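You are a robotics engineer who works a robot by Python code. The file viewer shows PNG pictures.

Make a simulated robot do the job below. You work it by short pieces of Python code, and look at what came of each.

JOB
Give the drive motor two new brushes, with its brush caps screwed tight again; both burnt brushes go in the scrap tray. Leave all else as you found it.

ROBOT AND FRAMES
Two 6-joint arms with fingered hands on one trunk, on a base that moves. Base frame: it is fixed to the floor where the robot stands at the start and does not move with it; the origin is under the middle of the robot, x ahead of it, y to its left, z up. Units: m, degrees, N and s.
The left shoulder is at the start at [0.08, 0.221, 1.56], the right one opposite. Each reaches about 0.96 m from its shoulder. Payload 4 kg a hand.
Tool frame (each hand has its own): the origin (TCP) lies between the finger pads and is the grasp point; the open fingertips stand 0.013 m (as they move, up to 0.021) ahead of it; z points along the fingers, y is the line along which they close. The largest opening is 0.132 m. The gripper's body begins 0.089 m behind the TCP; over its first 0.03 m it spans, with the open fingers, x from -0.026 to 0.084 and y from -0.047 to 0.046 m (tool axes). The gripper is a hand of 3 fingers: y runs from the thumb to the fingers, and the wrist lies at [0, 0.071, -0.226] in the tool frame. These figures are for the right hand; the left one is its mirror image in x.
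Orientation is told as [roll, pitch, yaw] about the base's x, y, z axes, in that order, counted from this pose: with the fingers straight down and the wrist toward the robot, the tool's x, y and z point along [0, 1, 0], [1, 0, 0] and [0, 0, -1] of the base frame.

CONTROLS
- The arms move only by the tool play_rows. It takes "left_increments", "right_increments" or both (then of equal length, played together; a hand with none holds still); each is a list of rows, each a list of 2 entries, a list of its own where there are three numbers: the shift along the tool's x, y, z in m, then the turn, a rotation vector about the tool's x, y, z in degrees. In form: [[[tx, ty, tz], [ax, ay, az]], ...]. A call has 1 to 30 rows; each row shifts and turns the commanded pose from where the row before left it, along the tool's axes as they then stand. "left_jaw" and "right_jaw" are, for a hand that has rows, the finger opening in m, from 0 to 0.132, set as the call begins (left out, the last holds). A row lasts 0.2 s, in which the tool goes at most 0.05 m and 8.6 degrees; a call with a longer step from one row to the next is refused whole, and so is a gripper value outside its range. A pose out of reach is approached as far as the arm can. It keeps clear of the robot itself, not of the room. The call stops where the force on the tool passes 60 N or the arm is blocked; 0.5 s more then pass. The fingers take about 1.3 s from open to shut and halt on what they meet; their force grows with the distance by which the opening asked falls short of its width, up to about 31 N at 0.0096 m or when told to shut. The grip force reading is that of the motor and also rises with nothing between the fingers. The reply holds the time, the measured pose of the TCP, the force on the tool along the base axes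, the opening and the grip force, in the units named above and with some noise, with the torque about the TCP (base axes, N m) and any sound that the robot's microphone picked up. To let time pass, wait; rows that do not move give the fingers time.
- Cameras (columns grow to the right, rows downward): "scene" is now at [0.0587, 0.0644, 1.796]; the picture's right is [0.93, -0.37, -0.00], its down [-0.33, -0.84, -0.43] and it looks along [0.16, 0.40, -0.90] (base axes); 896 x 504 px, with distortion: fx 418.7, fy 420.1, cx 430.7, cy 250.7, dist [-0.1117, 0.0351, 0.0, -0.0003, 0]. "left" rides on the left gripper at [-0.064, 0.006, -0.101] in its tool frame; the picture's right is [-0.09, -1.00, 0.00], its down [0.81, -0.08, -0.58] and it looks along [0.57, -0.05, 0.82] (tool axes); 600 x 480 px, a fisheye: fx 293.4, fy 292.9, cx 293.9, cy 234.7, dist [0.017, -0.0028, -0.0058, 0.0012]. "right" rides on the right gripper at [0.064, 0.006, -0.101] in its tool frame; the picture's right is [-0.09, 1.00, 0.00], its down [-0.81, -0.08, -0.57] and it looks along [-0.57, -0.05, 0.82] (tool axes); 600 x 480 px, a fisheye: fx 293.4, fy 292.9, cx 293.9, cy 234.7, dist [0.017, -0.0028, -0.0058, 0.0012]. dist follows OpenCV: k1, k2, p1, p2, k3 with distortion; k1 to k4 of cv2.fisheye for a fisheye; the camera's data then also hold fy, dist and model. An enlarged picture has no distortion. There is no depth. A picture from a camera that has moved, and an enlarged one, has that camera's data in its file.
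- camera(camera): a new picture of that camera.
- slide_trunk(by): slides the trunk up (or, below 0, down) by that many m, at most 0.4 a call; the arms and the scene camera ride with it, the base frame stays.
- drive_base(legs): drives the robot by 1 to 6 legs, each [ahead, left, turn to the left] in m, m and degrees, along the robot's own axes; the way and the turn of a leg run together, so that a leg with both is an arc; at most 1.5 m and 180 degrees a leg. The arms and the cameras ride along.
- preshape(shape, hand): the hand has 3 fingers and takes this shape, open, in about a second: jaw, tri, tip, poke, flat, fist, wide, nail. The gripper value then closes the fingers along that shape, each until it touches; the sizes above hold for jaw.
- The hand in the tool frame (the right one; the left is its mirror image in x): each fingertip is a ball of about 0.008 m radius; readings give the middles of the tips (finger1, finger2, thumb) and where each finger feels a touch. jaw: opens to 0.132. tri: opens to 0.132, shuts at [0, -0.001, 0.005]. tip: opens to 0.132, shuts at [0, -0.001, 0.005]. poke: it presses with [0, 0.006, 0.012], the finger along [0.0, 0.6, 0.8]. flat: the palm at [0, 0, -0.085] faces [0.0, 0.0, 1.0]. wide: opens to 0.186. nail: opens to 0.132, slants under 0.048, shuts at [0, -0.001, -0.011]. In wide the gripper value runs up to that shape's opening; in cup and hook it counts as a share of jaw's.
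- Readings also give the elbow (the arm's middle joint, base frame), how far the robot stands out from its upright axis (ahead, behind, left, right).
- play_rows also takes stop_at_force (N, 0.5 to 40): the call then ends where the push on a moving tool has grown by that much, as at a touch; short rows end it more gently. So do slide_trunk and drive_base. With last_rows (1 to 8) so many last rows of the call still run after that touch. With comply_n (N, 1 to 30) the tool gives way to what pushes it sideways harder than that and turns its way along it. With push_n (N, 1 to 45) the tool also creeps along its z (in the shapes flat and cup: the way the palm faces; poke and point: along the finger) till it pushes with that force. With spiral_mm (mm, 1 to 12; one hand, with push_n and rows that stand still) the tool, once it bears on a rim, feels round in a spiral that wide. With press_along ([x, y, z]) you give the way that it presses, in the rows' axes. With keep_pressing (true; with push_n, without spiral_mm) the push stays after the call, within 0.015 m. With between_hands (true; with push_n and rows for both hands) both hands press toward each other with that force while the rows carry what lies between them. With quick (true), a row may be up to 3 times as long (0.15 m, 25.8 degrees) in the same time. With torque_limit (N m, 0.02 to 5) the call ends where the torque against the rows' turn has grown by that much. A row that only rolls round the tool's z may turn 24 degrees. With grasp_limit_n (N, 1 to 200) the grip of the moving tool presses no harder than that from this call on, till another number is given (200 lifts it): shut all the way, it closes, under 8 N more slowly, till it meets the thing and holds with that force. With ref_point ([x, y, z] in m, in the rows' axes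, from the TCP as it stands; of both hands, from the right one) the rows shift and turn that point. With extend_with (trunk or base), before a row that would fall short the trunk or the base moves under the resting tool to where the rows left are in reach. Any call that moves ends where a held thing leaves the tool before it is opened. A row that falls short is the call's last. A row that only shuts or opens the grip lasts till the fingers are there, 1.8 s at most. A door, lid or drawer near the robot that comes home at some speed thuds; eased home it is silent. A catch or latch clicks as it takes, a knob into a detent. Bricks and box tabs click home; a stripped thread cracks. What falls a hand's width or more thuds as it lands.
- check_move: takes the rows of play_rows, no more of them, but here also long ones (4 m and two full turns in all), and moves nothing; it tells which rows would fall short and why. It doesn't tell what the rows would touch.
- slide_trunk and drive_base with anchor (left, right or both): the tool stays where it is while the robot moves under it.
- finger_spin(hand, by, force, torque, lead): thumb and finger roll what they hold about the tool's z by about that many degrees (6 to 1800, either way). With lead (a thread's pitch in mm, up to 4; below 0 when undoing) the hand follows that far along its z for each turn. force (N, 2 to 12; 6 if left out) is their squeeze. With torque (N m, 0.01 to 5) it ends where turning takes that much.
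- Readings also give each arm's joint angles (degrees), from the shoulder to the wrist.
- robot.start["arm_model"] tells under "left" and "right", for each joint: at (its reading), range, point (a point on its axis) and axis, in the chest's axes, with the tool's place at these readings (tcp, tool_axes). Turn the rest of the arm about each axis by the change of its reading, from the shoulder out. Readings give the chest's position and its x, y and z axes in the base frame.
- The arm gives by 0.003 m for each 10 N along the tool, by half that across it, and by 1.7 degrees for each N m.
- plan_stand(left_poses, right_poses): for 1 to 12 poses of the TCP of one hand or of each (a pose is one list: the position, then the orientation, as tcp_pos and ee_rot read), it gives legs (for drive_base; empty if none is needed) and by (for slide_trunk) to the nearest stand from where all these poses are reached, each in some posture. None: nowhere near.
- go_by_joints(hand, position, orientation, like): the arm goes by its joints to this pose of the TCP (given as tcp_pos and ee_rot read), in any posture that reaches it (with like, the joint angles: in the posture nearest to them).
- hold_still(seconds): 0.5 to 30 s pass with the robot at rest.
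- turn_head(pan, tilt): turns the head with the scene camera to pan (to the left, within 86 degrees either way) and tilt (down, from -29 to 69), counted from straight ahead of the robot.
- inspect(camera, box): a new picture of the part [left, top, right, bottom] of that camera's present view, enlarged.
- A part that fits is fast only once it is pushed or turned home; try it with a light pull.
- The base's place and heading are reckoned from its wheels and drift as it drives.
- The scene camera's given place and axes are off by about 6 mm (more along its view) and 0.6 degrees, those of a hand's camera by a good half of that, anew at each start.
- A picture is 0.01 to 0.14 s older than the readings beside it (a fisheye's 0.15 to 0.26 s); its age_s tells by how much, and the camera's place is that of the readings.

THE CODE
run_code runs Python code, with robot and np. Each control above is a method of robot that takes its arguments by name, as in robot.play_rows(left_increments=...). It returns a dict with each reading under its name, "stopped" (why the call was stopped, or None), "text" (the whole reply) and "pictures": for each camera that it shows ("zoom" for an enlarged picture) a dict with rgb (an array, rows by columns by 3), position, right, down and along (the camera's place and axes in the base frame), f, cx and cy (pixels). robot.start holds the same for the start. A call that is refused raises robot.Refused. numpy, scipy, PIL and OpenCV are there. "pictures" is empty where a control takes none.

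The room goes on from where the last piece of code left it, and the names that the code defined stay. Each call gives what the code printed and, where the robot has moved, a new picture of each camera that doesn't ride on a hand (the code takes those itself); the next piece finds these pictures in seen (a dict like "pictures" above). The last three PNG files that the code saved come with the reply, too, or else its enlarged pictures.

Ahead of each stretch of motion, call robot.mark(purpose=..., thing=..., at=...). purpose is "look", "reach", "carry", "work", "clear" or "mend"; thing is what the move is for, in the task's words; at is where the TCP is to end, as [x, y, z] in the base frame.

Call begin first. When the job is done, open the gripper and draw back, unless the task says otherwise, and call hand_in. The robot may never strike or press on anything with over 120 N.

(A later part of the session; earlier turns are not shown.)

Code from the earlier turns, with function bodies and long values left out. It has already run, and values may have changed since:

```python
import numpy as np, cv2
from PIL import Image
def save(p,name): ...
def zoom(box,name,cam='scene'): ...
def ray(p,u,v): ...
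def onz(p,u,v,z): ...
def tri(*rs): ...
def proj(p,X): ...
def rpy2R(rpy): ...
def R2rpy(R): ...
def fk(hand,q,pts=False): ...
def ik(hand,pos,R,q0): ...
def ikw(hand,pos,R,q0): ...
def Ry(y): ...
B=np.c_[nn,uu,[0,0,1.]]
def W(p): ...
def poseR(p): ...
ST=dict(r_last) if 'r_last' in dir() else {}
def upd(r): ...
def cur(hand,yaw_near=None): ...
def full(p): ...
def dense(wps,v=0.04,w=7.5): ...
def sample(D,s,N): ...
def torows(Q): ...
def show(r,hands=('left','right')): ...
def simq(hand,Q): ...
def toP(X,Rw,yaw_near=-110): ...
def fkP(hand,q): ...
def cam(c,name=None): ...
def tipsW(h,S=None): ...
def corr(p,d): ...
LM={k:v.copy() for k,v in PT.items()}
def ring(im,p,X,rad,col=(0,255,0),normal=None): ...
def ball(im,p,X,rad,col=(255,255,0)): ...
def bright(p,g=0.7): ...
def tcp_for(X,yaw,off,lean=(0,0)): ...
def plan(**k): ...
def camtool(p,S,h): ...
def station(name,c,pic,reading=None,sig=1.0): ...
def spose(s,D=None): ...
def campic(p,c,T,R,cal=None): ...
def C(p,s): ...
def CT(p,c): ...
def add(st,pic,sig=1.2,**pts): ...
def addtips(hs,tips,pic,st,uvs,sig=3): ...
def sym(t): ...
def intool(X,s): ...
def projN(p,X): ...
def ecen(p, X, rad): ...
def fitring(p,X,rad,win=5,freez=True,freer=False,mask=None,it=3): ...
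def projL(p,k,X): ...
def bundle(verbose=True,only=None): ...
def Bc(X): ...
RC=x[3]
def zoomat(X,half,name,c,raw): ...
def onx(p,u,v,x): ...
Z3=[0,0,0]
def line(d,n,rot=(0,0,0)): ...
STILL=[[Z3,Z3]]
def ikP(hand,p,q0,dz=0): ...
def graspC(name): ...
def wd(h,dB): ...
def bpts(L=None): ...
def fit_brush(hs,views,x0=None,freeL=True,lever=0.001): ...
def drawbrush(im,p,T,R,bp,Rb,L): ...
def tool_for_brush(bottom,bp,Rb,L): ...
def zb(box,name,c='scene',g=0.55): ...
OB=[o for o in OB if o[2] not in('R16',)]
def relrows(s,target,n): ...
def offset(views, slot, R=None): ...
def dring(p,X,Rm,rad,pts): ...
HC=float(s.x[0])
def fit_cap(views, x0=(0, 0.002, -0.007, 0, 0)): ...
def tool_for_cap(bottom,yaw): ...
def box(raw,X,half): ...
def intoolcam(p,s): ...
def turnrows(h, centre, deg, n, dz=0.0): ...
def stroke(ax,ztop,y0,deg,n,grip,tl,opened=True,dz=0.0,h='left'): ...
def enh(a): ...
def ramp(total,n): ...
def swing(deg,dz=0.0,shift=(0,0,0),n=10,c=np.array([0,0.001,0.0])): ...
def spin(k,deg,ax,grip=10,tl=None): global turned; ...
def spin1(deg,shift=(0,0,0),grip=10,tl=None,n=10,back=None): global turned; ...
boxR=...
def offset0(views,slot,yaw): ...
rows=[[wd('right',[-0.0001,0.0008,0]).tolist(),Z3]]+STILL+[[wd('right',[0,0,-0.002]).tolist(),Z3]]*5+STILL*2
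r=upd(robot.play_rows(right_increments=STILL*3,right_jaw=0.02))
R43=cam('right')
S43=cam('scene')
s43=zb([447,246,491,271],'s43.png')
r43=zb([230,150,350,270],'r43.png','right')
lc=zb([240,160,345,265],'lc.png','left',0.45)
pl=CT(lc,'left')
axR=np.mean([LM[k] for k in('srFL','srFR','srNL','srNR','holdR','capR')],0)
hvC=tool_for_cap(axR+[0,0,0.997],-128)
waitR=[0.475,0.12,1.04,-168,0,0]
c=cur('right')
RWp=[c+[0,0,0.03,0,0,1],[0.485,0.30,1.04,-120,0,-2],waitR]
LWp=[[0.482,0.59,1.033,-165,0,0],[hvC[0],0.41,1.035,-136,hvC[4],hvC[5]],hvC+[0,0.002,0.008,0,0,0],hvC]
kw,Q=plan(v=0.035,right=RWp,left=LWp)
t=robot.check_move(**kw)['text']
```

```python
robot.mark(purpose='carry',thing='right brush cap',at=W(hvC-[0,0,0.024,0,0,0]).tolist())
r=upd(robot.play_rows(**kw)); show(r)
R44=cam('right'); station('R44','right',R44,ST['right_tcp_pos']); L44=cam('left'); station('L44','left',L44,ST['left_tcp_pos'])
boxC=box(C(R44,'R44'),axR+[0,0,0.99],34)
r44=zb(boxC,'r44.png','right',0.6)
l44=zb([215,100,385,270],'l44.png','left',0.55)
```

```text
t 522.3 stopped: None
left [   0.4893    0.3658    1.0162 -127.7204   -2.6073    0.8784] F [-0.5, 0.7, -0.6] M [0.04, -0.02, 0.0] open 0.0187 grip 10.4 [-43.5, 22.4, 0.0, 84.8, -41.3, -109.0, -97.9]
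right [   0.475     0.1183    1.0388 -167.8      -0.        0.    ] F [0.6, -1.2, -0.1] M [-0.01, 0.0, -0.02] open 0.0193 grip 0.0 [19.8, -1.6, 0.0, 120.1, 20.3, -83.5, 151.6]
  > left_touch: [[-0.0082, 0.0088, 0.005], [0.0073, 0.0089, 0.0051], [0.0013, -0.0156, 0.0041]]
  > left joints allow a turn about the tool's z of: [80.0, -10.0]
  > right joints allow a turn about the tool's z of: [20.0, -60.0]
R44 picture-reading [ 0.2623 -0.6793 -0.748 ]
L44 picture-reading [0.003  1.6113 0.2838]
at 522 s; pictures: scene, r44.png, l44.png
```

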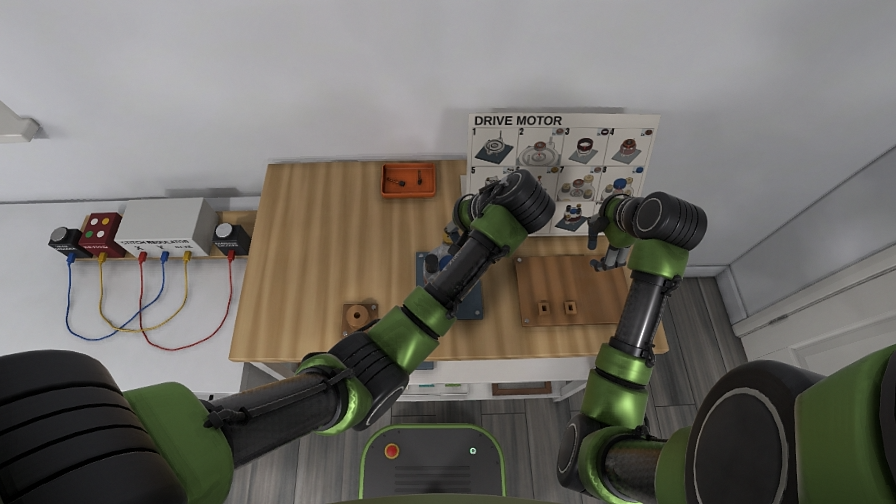

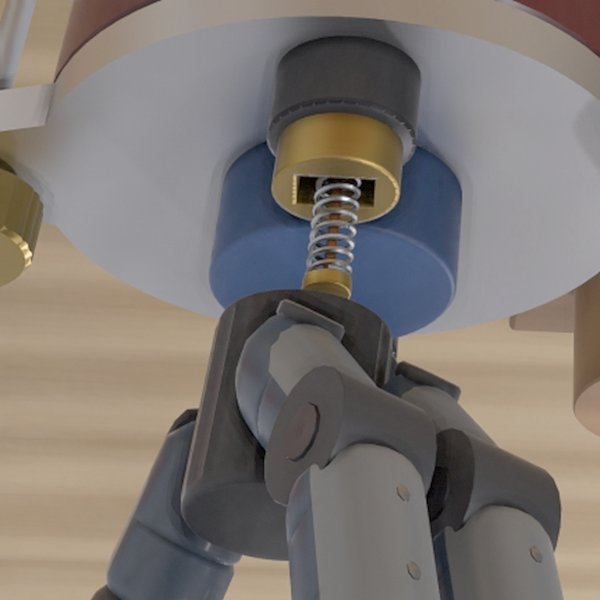

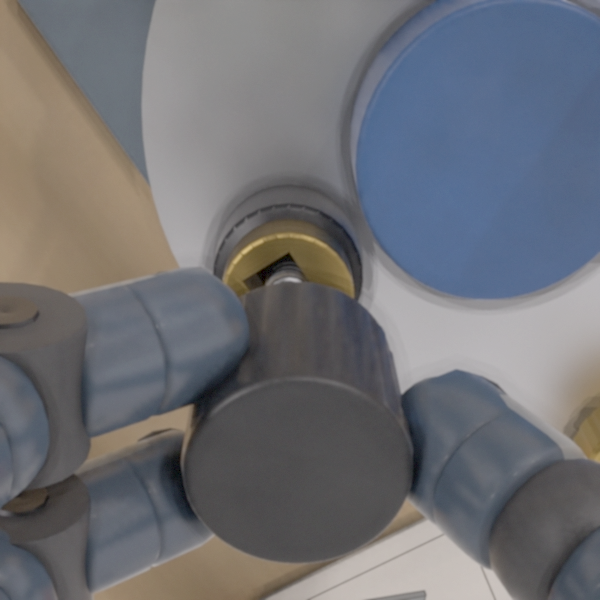

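```python
add('L44',l44,1.5,srNL=(290,252),srNR=(242,281))
add('R44',r44,2,srFR=(298,176),srNR=(375,180),srFL=(297,203),srNL=(374,206),holdR=(336,190))
bundle(only=['L44','R44','holdR'])
T,R=spose('L44')
x,e=fitring(C(l44,'L44'),LM['holdR'],.01055,freez=False,mask=lambda P:(P[:,1]<285)); print('holder in L44',Bc(x))
ct2,Rc2=fit_cap([(CT(l44,'left'),[(185,470),(300,562),(414,470),(225,543),(378,540),(300,376)],[(246,293),(290,283),(330,287),(362,305),(382,327)]),
  (intoolcam(C(r44,'R44'),'L44'),[(182,505),(230,551),(270,559)],[(219,320),(250,295),(300,289),(360,303),(388,325)])])
print('cap bottom',Bc(T+R@(ct2+Rc2@[0,0,HC])),'axis',B.T@R@Rc2[:,2])
im=bright(r44,.6); p=C(r44,'R44'); ring(im,p,T+R@ct2,RC,normal=R@Rc2[:,2]); ring(im,p,T+R@(ct2+Rc2@[0,0,HC]),RC,(255,0,0),normal=R@Rc2[:,2]); ring(im,p,LM['holdR'],.01055)
for z in(0.997,1.023): ring(im,p,axR+[0,0,z],RC,(0,120,255))
im2=bright(l44,.55); p=C(l44,'L44'); ring(im2,p,LM['holdR'],.01055); ring(im2,p,T+R@(ct2+Rc2@[0,0,HC]),RC,(255,0,0),normal=R@Rc2[:,2]); ring(im2,p,T+R@ct2,RC,normal=R@Rc2[:,2])
Image.fromarray(np.hstack([im,im2])).save('o.png')
```

```text
cost 189.11428294296056 393
scene [-0.0282 -5.9727 -6.8118] [ 0.0694 -0.2406  0.1741] +- [2.0898 2.1683 1.806 ]
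left [-0.4186 -0.9499  4.1758] [-0.1157 -0.2054  0.013 ] +- [0.3339 0.3162 0.5696]
right [4.4684 2.7231 4.5468] [0.1225 0.1957 0.394 ] +- [0.2735 0.2653 0.4635]
L44 [ 0.4428 -1.3059  0.2444] [-0.0298 -0.009   0.0086]
R44 [ 0.5738  0.0637 -0.0888] [-0.0053 -0.0181 -0.0826]
holdR [0.4879 0.3664 0.9751] [0.3216 0.3693 0.5299]
res c2FL R7 [-1.5838  2.9574]
res slFL R8 [2.6691 1.6779]
res slNR R8 [-1.998  -1.3237]
res c1NL S13 [-0.66    1.8035]
res [0.012  0.0186 0.0057] R13 [-1.6516 -1.7549]
holder in L44 [0.4885 0.3667 0.9751]
top [ 0.197  -1.9674 -6.7944] tilt [-0.5193  0.3306] bottom [ 0.3473 -1.7313 19.2528] res [ 1.8 -1.3  0.5  1.6  2.7  0.4  1.2 -1.2  0.1  0.2  1.9  0.5 -1.4 -1.5
  0.4 -1.4 -0.9 -0.2  0.8]
cap bottom [0.4901 0.3666 0.9973] axis [-0.0454  0.0038 -0.999 ]
at 522 s; pictures: o.png
```

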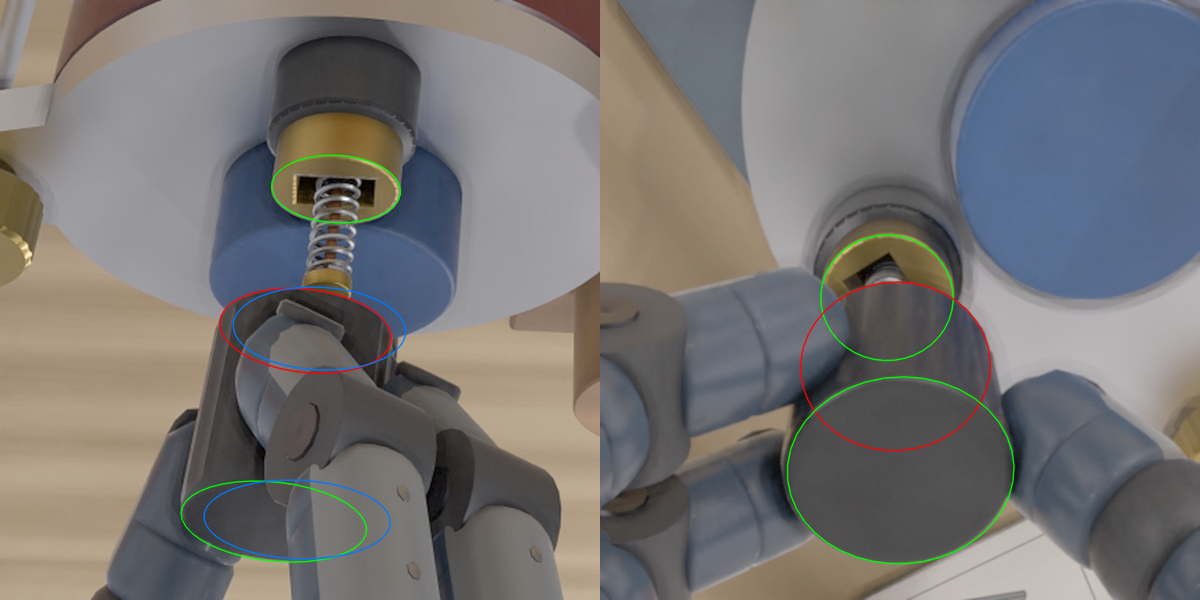

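```python
ct,Rc=ct2,Rc2
t0_=tool_for_cap(axR+[0,0,0.992],-126); t1=tool_for_cap(axR+[0,0,0.980],-124); t2_=tool_for_cap(axR+[0,0,0.970],-124); a=toP(*spose('L44'),-128); print(a,t1)
Qd=[a,a+(t0_-a)*0.35,t0_,(t0_+t1)/2,t1]+[t1+(t2_-t1)*k for k in (.25,.5,.75,1)]
t=robot.check_move(left_increments=torows(Qd))['text']; print(t[:100])
r=upd(robot.play_rows(left_increments=torows(Qd),stop_at_force=3.0)); show(r,['left'])
r45=zb(boxC,'r45.png','right',0.6)
l45=zb([215,110,385,280],'l45.png','left',0.55)
```

```text
[   0.4896    0.3652    1.0166 -127.8091   -2.5444    0.8316] [   0.4867    0.3649    0.9992 -124.        0.0163    0.6154]
every row is in reach
left fingertips at the last pose, as now bent (base frame): [[0.346, 0.479, 0.
t 524.7 stopped: stopped in row 8 (left hand): the force on the tool changed by as much as was asked; the commanded pose now lies on the row's line, as far along as the tool got
left [   0.4857    0.3655    0.9914 -123.9993    0.0579    0.4435] F [0.1, -0.6, -0.6] M [-0.03, 0.0, -0.03] open 0.0202 grip 9.8 [-44.4, 20.8, 0.0, 82.8, -41.9, -107.4, -90.8]
  > left_touch: [[-0.0083, 0.008, 0.0041], [0.0076, 0.009, 0.005], [0.0021, -0.0143, 0.0024]]
  > left joints allow a turn about the tool's z of: [80.0, -10.0]
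  > stopped in row 8 (left hand): the force on the tool changed by as much as was asked; the commanded pose now lies on the row's line, as far along as the tool got
at 525 s; pictures: scene, r45.png, l45.png
```

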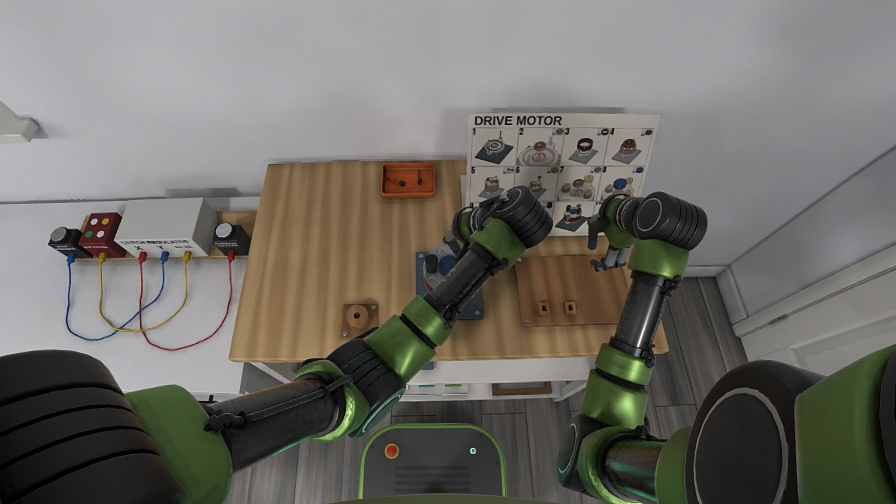

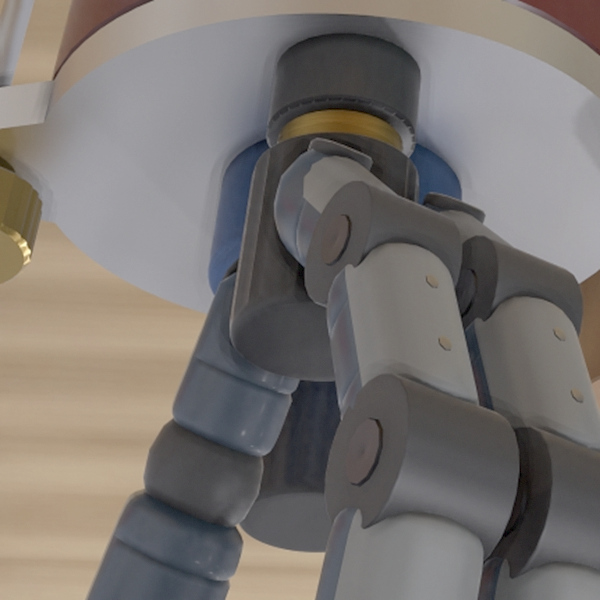

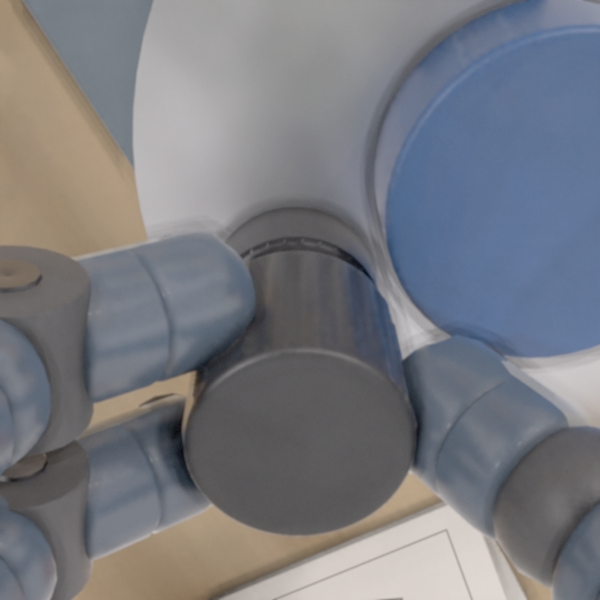

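```python
robot.mark(purpose='work',thing='right brush cap',at=ST['left_tcp_pos'])
rows=turnrows('left',np.array([0.0003,-0.0018,0.0]),74,10,0.0003)
r=upd(robot.play_rows(left_increments=rows,push_n=3,torque_limit=0.25)); show(r,['left']); turned=74
r46=zb(boxC,'r46.png','right',0.6)
if r['stopped'] is None:
    r=spin1(76,shift=(0.0003,-0.0024,-0.0018),tl=0.25,back=-75)
    for i in range(2):
        if r['stopped'] or np.linalg.norm(r['left_force'])>9: break
        F=np.array(r['left_force']); F[2]=0
        r=spin1(76,shift=rpy2R(ST['left_ee_rot']).T@F*0.00012,tl=0.25)
r47=zb(boxC,'r47.png','right',0.6)
l47=zb([215,110,385,280],'l47.png','left',0.55)
x,e=fitring(CT(l47,'left'),np.array([0,0.001,-0.005]),RC,win=10,it=4); print('cap in tool',x,e)
```

```text
t 527.3 stopped: None
left [   0.486     0.367     0.9912 -197.8982    0.7583    0.0703] F [0.5, 0.9, 2.4] M [0.0, -0.01, 0.0] open 0.0184 grip 10.0 [-39.4, 8.8, 0.0, 99.3, -15.3, -70.1, -157.9]
  > left_touch: [[-0.0074, 0.0087, 0.0055], [0.0076, 0.0093, 0.0052], [0.0013, -0.0152, 0.0037]]
  > left joints allow a turn about the tool's z of: [10.0, -90.0]
150 534.9 [   0.4875    0.3678    0.9915 -199.0984    0.6651    0.0872] [1.7, 3.5, 0.1] [0.02, 0.0, 0.07] 9.6 0.0203 None
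226 542.5 [   0.4882    0.3679    0.9913 -198.9983    0.541     0.3425] [2.3, 0.6, -0.6] [0.03, 0.01, 0.02] 10.1 0.0174 None
302 550.1 [   0.488     0.3685    0.9912 -199.1957    0.8912    0.4309] [3.3, 0.2, -0.5] [-0.03, 0.01, -0.02] 9.7 0.0209 None
cap in tool [-0.0006  0.0007 -0.0088  0.0133] 0.31629667380134324
at 550 s; pictures: scene, r46.png, r47.png, l47.png
```

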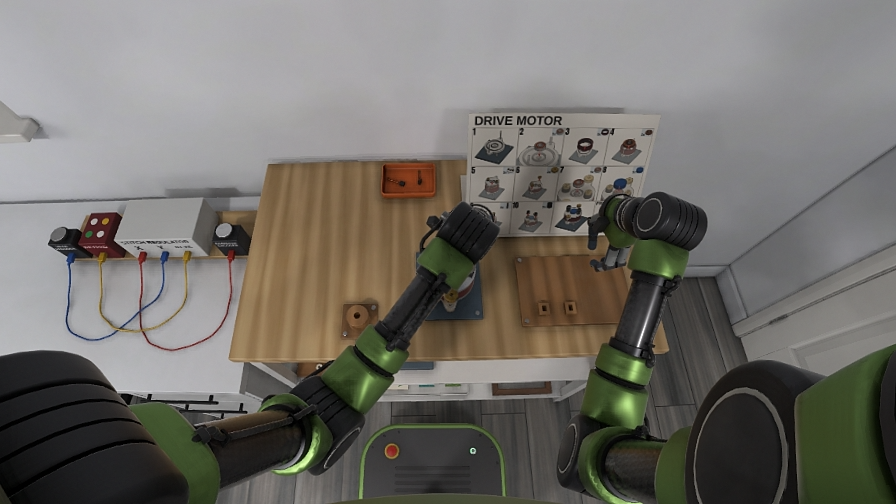

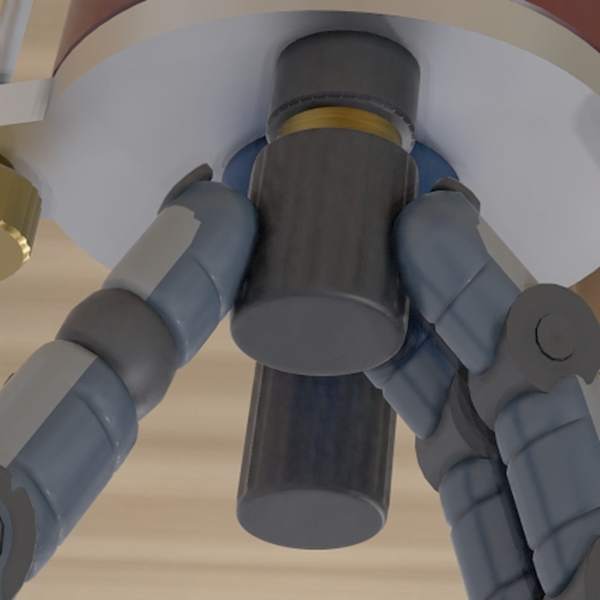

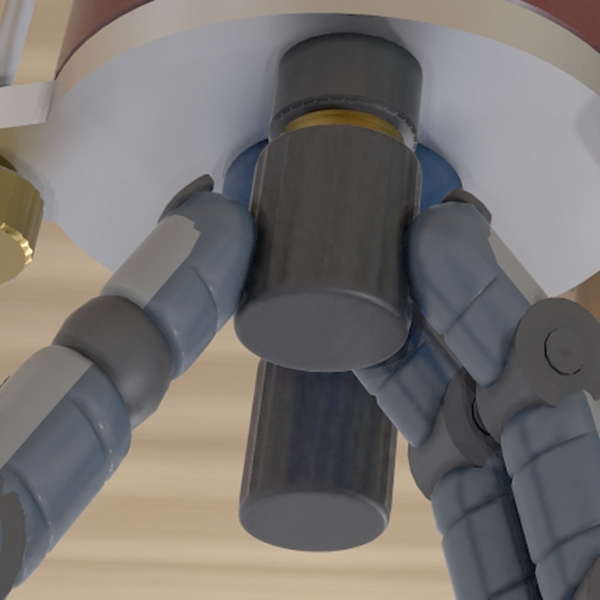

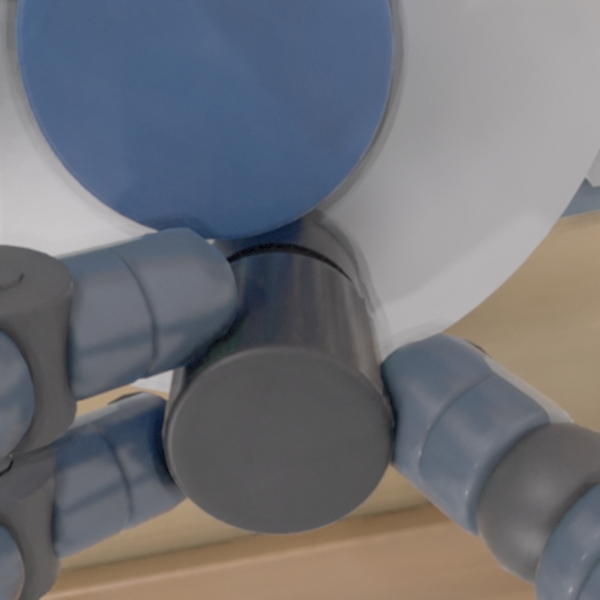

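```python
for i in range(8):
    F=np.array(r['left_force']); F[2]=0
    r=spin1(76,shift=rpy2R(ST['left_ee_rot']).T@F*0.00012+[0,0,-0.00015],tl=0.25)
    if r['stopped'] or np.linalg.norm(r['left_force'])>9 or r['left_moment'][2]>0.13: break
r48=zb(boxC,'r48.png','right',0.6)
l48=zb([215,110,385,280],'l48.png','left',0.55)
```

```text
378 557.4 [   0.4893    0.3683    0.9917 -198.8956    1.108     0.1492] [5.7, 1.0, -0.7] [-0.02, 0.0, 0.04] 9.6 0.0205 None
454 565.7 [   0.4889    0.3673    0.9913 -198.7969    0.6989    0.5015] [4.4, -2.3, 0.3] [-0.04, -0.01, -0.01] 9.8 0.0208 None
530 573.3 [   0.4897    0.3673    0.9924 -199.1963    0.8584    0.3364] [1.8, -2.1, -0.2] [0.0, -0.05, 0.03] 10.3 0.0188 None
606 580.8 [   0.4897    0.3661    0.9915 -198.9969    0.8246    0.2449] [2.1, -2.6, 1.4] [-0.02, 0.02, 0.0] 9.9 0.0188 None
682 588.2 [   0.4887    0.3671    0.9925 -198.9974    0.7301    0.2774] [0.3, -3.8, 0.2] [-0.02, 0.04, 0.01] 10.5 0.0181 None
758 596.0 [   0.4883    0.367     0.9905 -199.099     0.4144    0.2798] [0.7, -5.8, -0.2] [-0.05, 0.0, 0.05] 9.7 0.0165 None
834 604.9 [   0.4893    0.3664    0.9913 -199.3984    0.6656    0.0837] [2.2, -1.4, -0.6] [-0.01, -0.01, 0.02] 9.6 0.0202 None
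910 612.6 [   0.4879    0.3673    0.9911 -198.8969    0.8242    0.2463] [1.1, 0.0, -0.6] [0.0, 0.01, 0.17] 9.6 0.0205 None
at 613 s; pictures: scene, r48.png, l48.png
```

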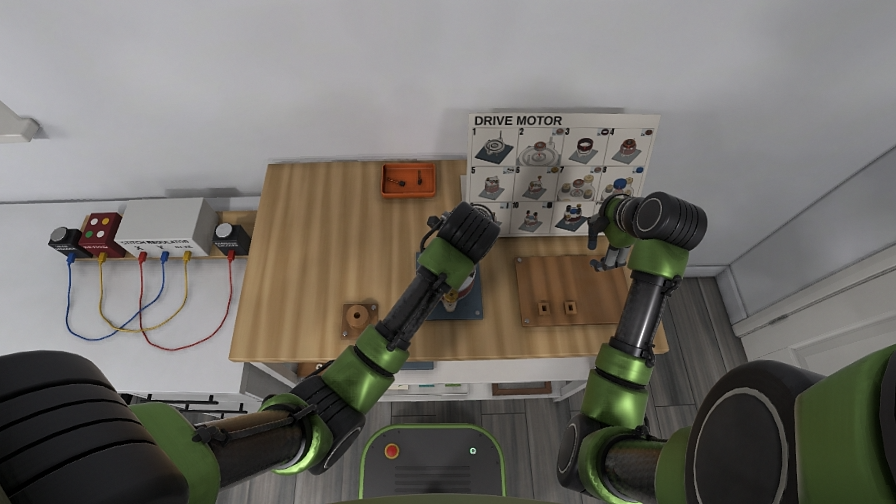

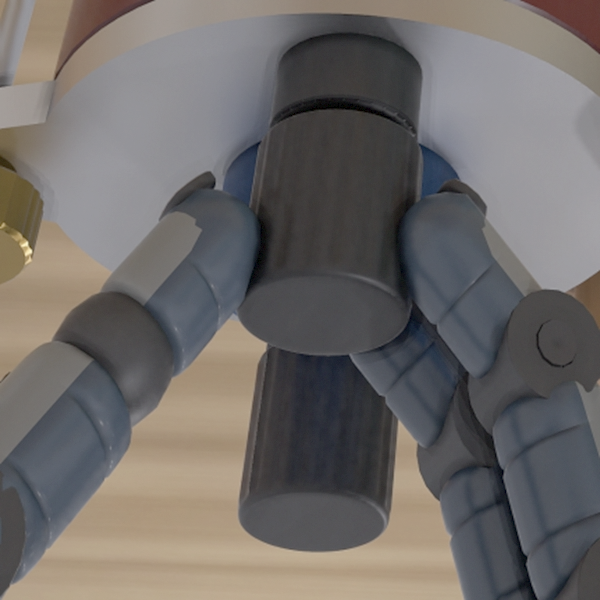

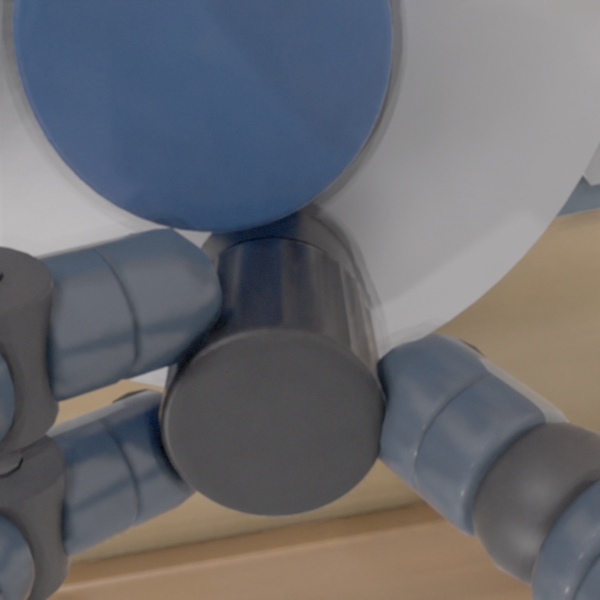

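```python
r=upd(robot.play_rows(left_increments=STILL*2+swing(-52,n=7),left_jaw=0.031))
r=upd(robot.play_rows(left_increments=STILL*3,left_jaw=0.0,grasp_limit_n=25)); print(cur('left'),r['left_force'],r['left_moment'],r['left_grasp_force'])
r=upd(robot.play_rows(left_increments=swing(48,dz=0.0001,n=13),torque_limit=0.3)); show(r,['left'])
r49=zb(boxC,'r49.png','right',0.6)
l49=zb([215,110,385,280],'l49.png','left',0.55)
```

```text
[   0.4895    0.369     0.9915 -146.9017    0.6373   -0.062 ] [-0.7, -0.4, 0.1] [-0.1, 0.05, 0.03] 24.9
t 619.3 stopped: stopped in row 6 (left hand): the torque grew by the amount asked; the commanded pose is now the measured one
left [   0.4891    0.367     0.9902 -163.8005    0.3439   -0.1084] F [1.2, -2.4, 0.8] M [-0.04, 0.02, 0.27] open 0.0184 grip 25.0 [-42.9, 13.4, 0.0, 93.3, -34.1, -84.3, -123.7]
  > left_touch: [[-0.009, 0.0128, 0.0054], [0.0078, 0.0134, 0.0052], [-0.0003, -0.0112, 0.0027]]
  > left joints allow a turn about the tool's z of: [40.0, -50.0]
  > stopped in row 6 (left hand): the torque grew by the amount asked; the commanded pose is now the measured one
at 619 s; pictures: scene, r49.png, l49.png
```

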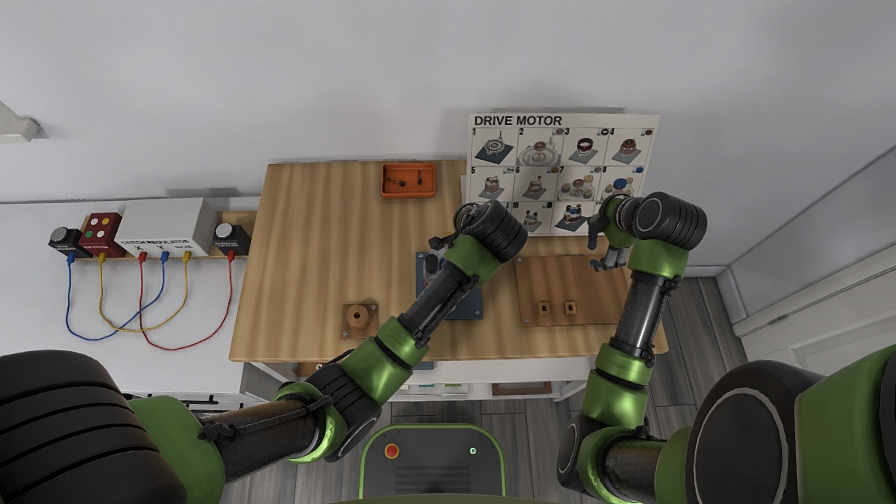

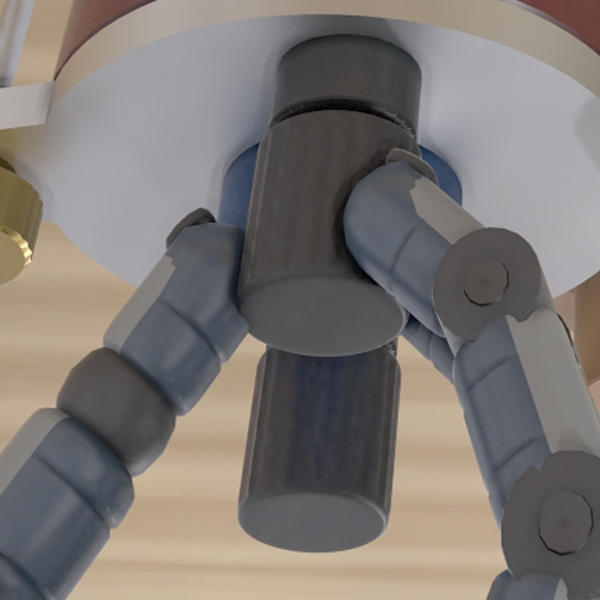

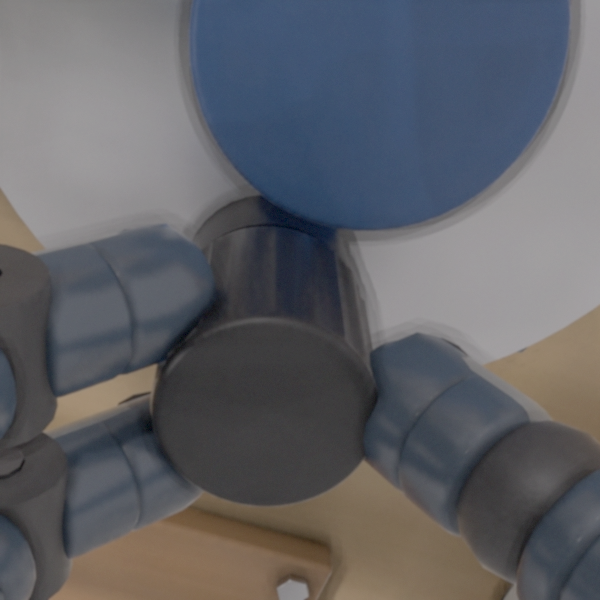

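```python
r=upd(robot.play_rows(left_increments=turnrows('left',np.array([0,0.001,0.0]),5,3)+STILL,torque_limit=0.15)); show(r,['left'])
endL=[0.46,0.62,1.08,-165,0,0]
robot.mark(purpose='clear',thing='right brush cap',at=W(endL).tolist())
c=cur('left',-165)
kw,Q=plan(v=0.035,left=[c+[0,0,0.035,0,0,0],[0.483,0.42,1.06,-167,0,0],endL])
rows=STILL*3+kw['left_increments']+STILL*2
t=robot.check_move(left_increments=rows)['text']; print(t[:120])
if t.startswith('every'):
    r=upd(robot.play_rows(left_increments=rows,left_jaw=0.06)); show(r)
    R50=cam('right'); station('R50','right',R50,ST['right_tcp_pos']); L50=cam('left'); station('L50','left',L50,ST['left_tcp_pos']); S50=cam('scene'); station('S50','scene',S50)
    r50=zb(box(C(R50,'R50'),LM['blue'],50),'r50.png','right',0.6); l50=zb(box(C(L50,'L50'),LM['blue'],55),'l50.png','left',0.6)
    s50=zoom([330,150,650,335],'s50.png')
```

```text
t 620.5 stopped: None
left [   0.489     0.3668    0.9902 -168.8003    0.1564   -0.2749] F [0.8, -2.6, 0.4] M [-0.03, 0.06, 0.37] open 0.0184 grip 24.9 [-42.4, 12.6, 0.0, 94.4, -31.7, -81.7, -128.4]
  > left_touch: [[-0.0077, 0.0125, 0.0045], [0.0084, 0.0127, 0.0051], [-0.0004, -0.0106, 0.0028]]
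  > left joints allow a turn about the tool's z of: [40.0, -60.0]
every row is in reach
left fingertips at the last pose, as now bent (base frame): [[0.246, 0.728, 1.076], [0.26, 0.708, 
t 625.8 stopped: None
left [   0.4615    0.6216    1.0825 -165.6004    0.5092    0.0275] F [0.6, 0.1, -0.4] M [0.02, 0.02, 0.0] open 0.06 grip 0.0 [-11.0, -3.2, 0.0, 129.8, -16.4, -89.0, -159.3]
right [   0.4741    0.1198    1.0387 -167.8      -0.        0.    ] F [-0.1, -0.1, 0.6] M [0.01, -0.03, 0.01] open 0.0193 grip 0.1 [19.8, -1.5, 0.0, 120.0, 20.3, -83.5, 151.6]
  > left joints allow a turn about the tool's z of: [10.0, -50.0]
R50 picture-reading [ 1.7695 -0.6973 -0.5528]
L50 picture-reading [ 0.1792  1.4109 -0.2068]
at 626 s; pictures: scene, r50.png, l50.png, s50.png
```

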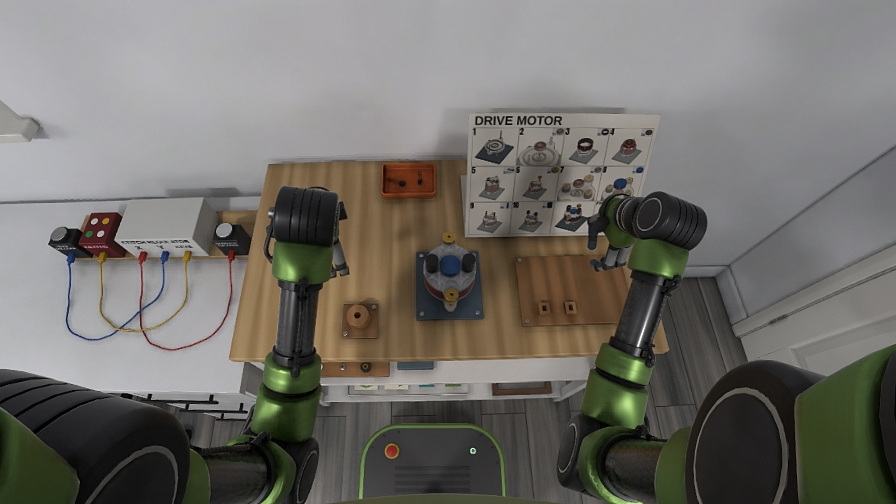

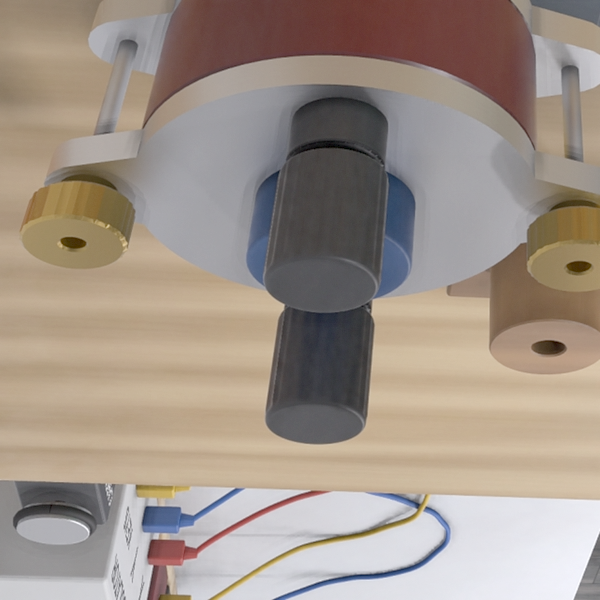

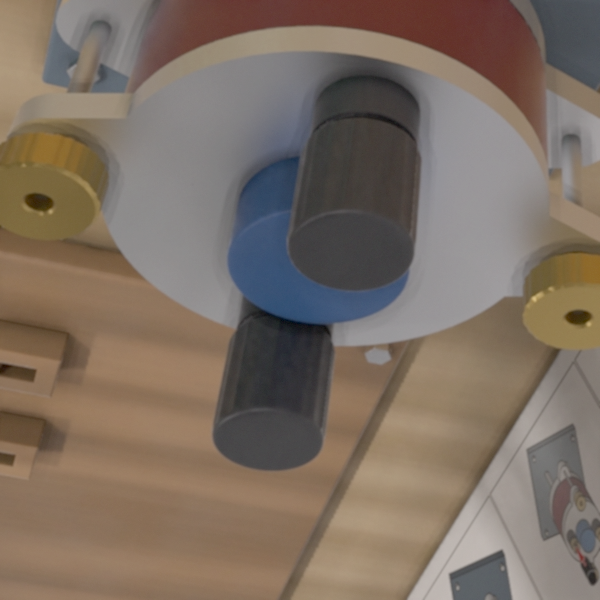

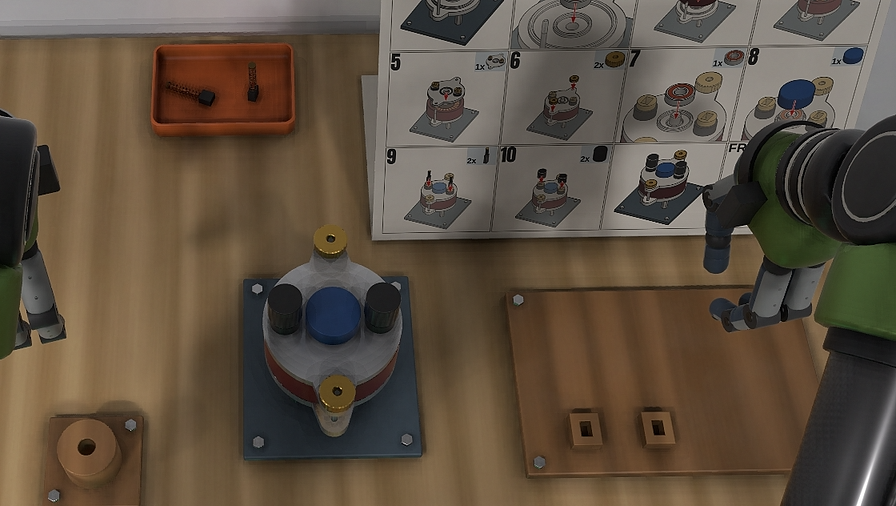

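```python
add('R50',r50,1.5,nutF=(72,243)); add('L50',l50,1.5,nutF=(578,317))
for pic,s in ((r50,'R50'),(l50,'L50')):
    p=C(pic,s); sh=np.array([o[3:5] for o in OB if o[1] is pic][0])-proj(p,LM['nutF'])
    for k,uv in (('capL',{'R50':(316,422),'L50':(352,251)}[s]),('capR',{'R50':(321,284),'L50':(269,438)}[s])):
        e0=ecen(p,LM[k],RC)+sh; e1=ecen(p,LM[k]+[0,0,.001],RC)+sh
        print(s,k,'height change mm',round((uv[1]-e0[1])/(e1[1]-e0[1]),2),'sideways px',round(uv[0]-e0[0],1))
m50=zoom([380,230,520,320],'m50.png'); t50=zoom([365,155,455,206],'t50.png')
```

```text
R50 capL height change mm -0.43 sideways px 4.0
R50 capR height change mm -0.04 sideways px 3.0
L50 capL height change mm -1.02 sideways px 0.6
L50 capR height change mm -1.28 sideways px 0.2
at 626 s; pictures: m50.png, t50.png
```

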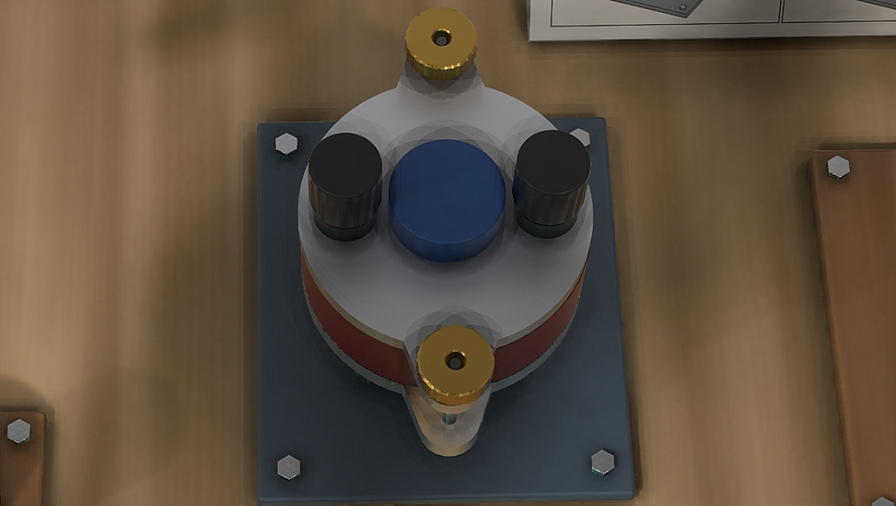

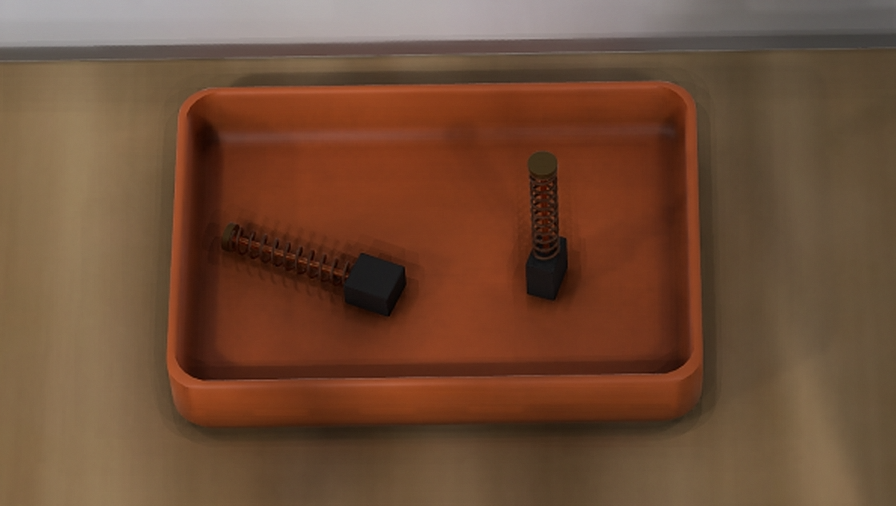

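Request:
hand_in()

```text
Handed in.
```

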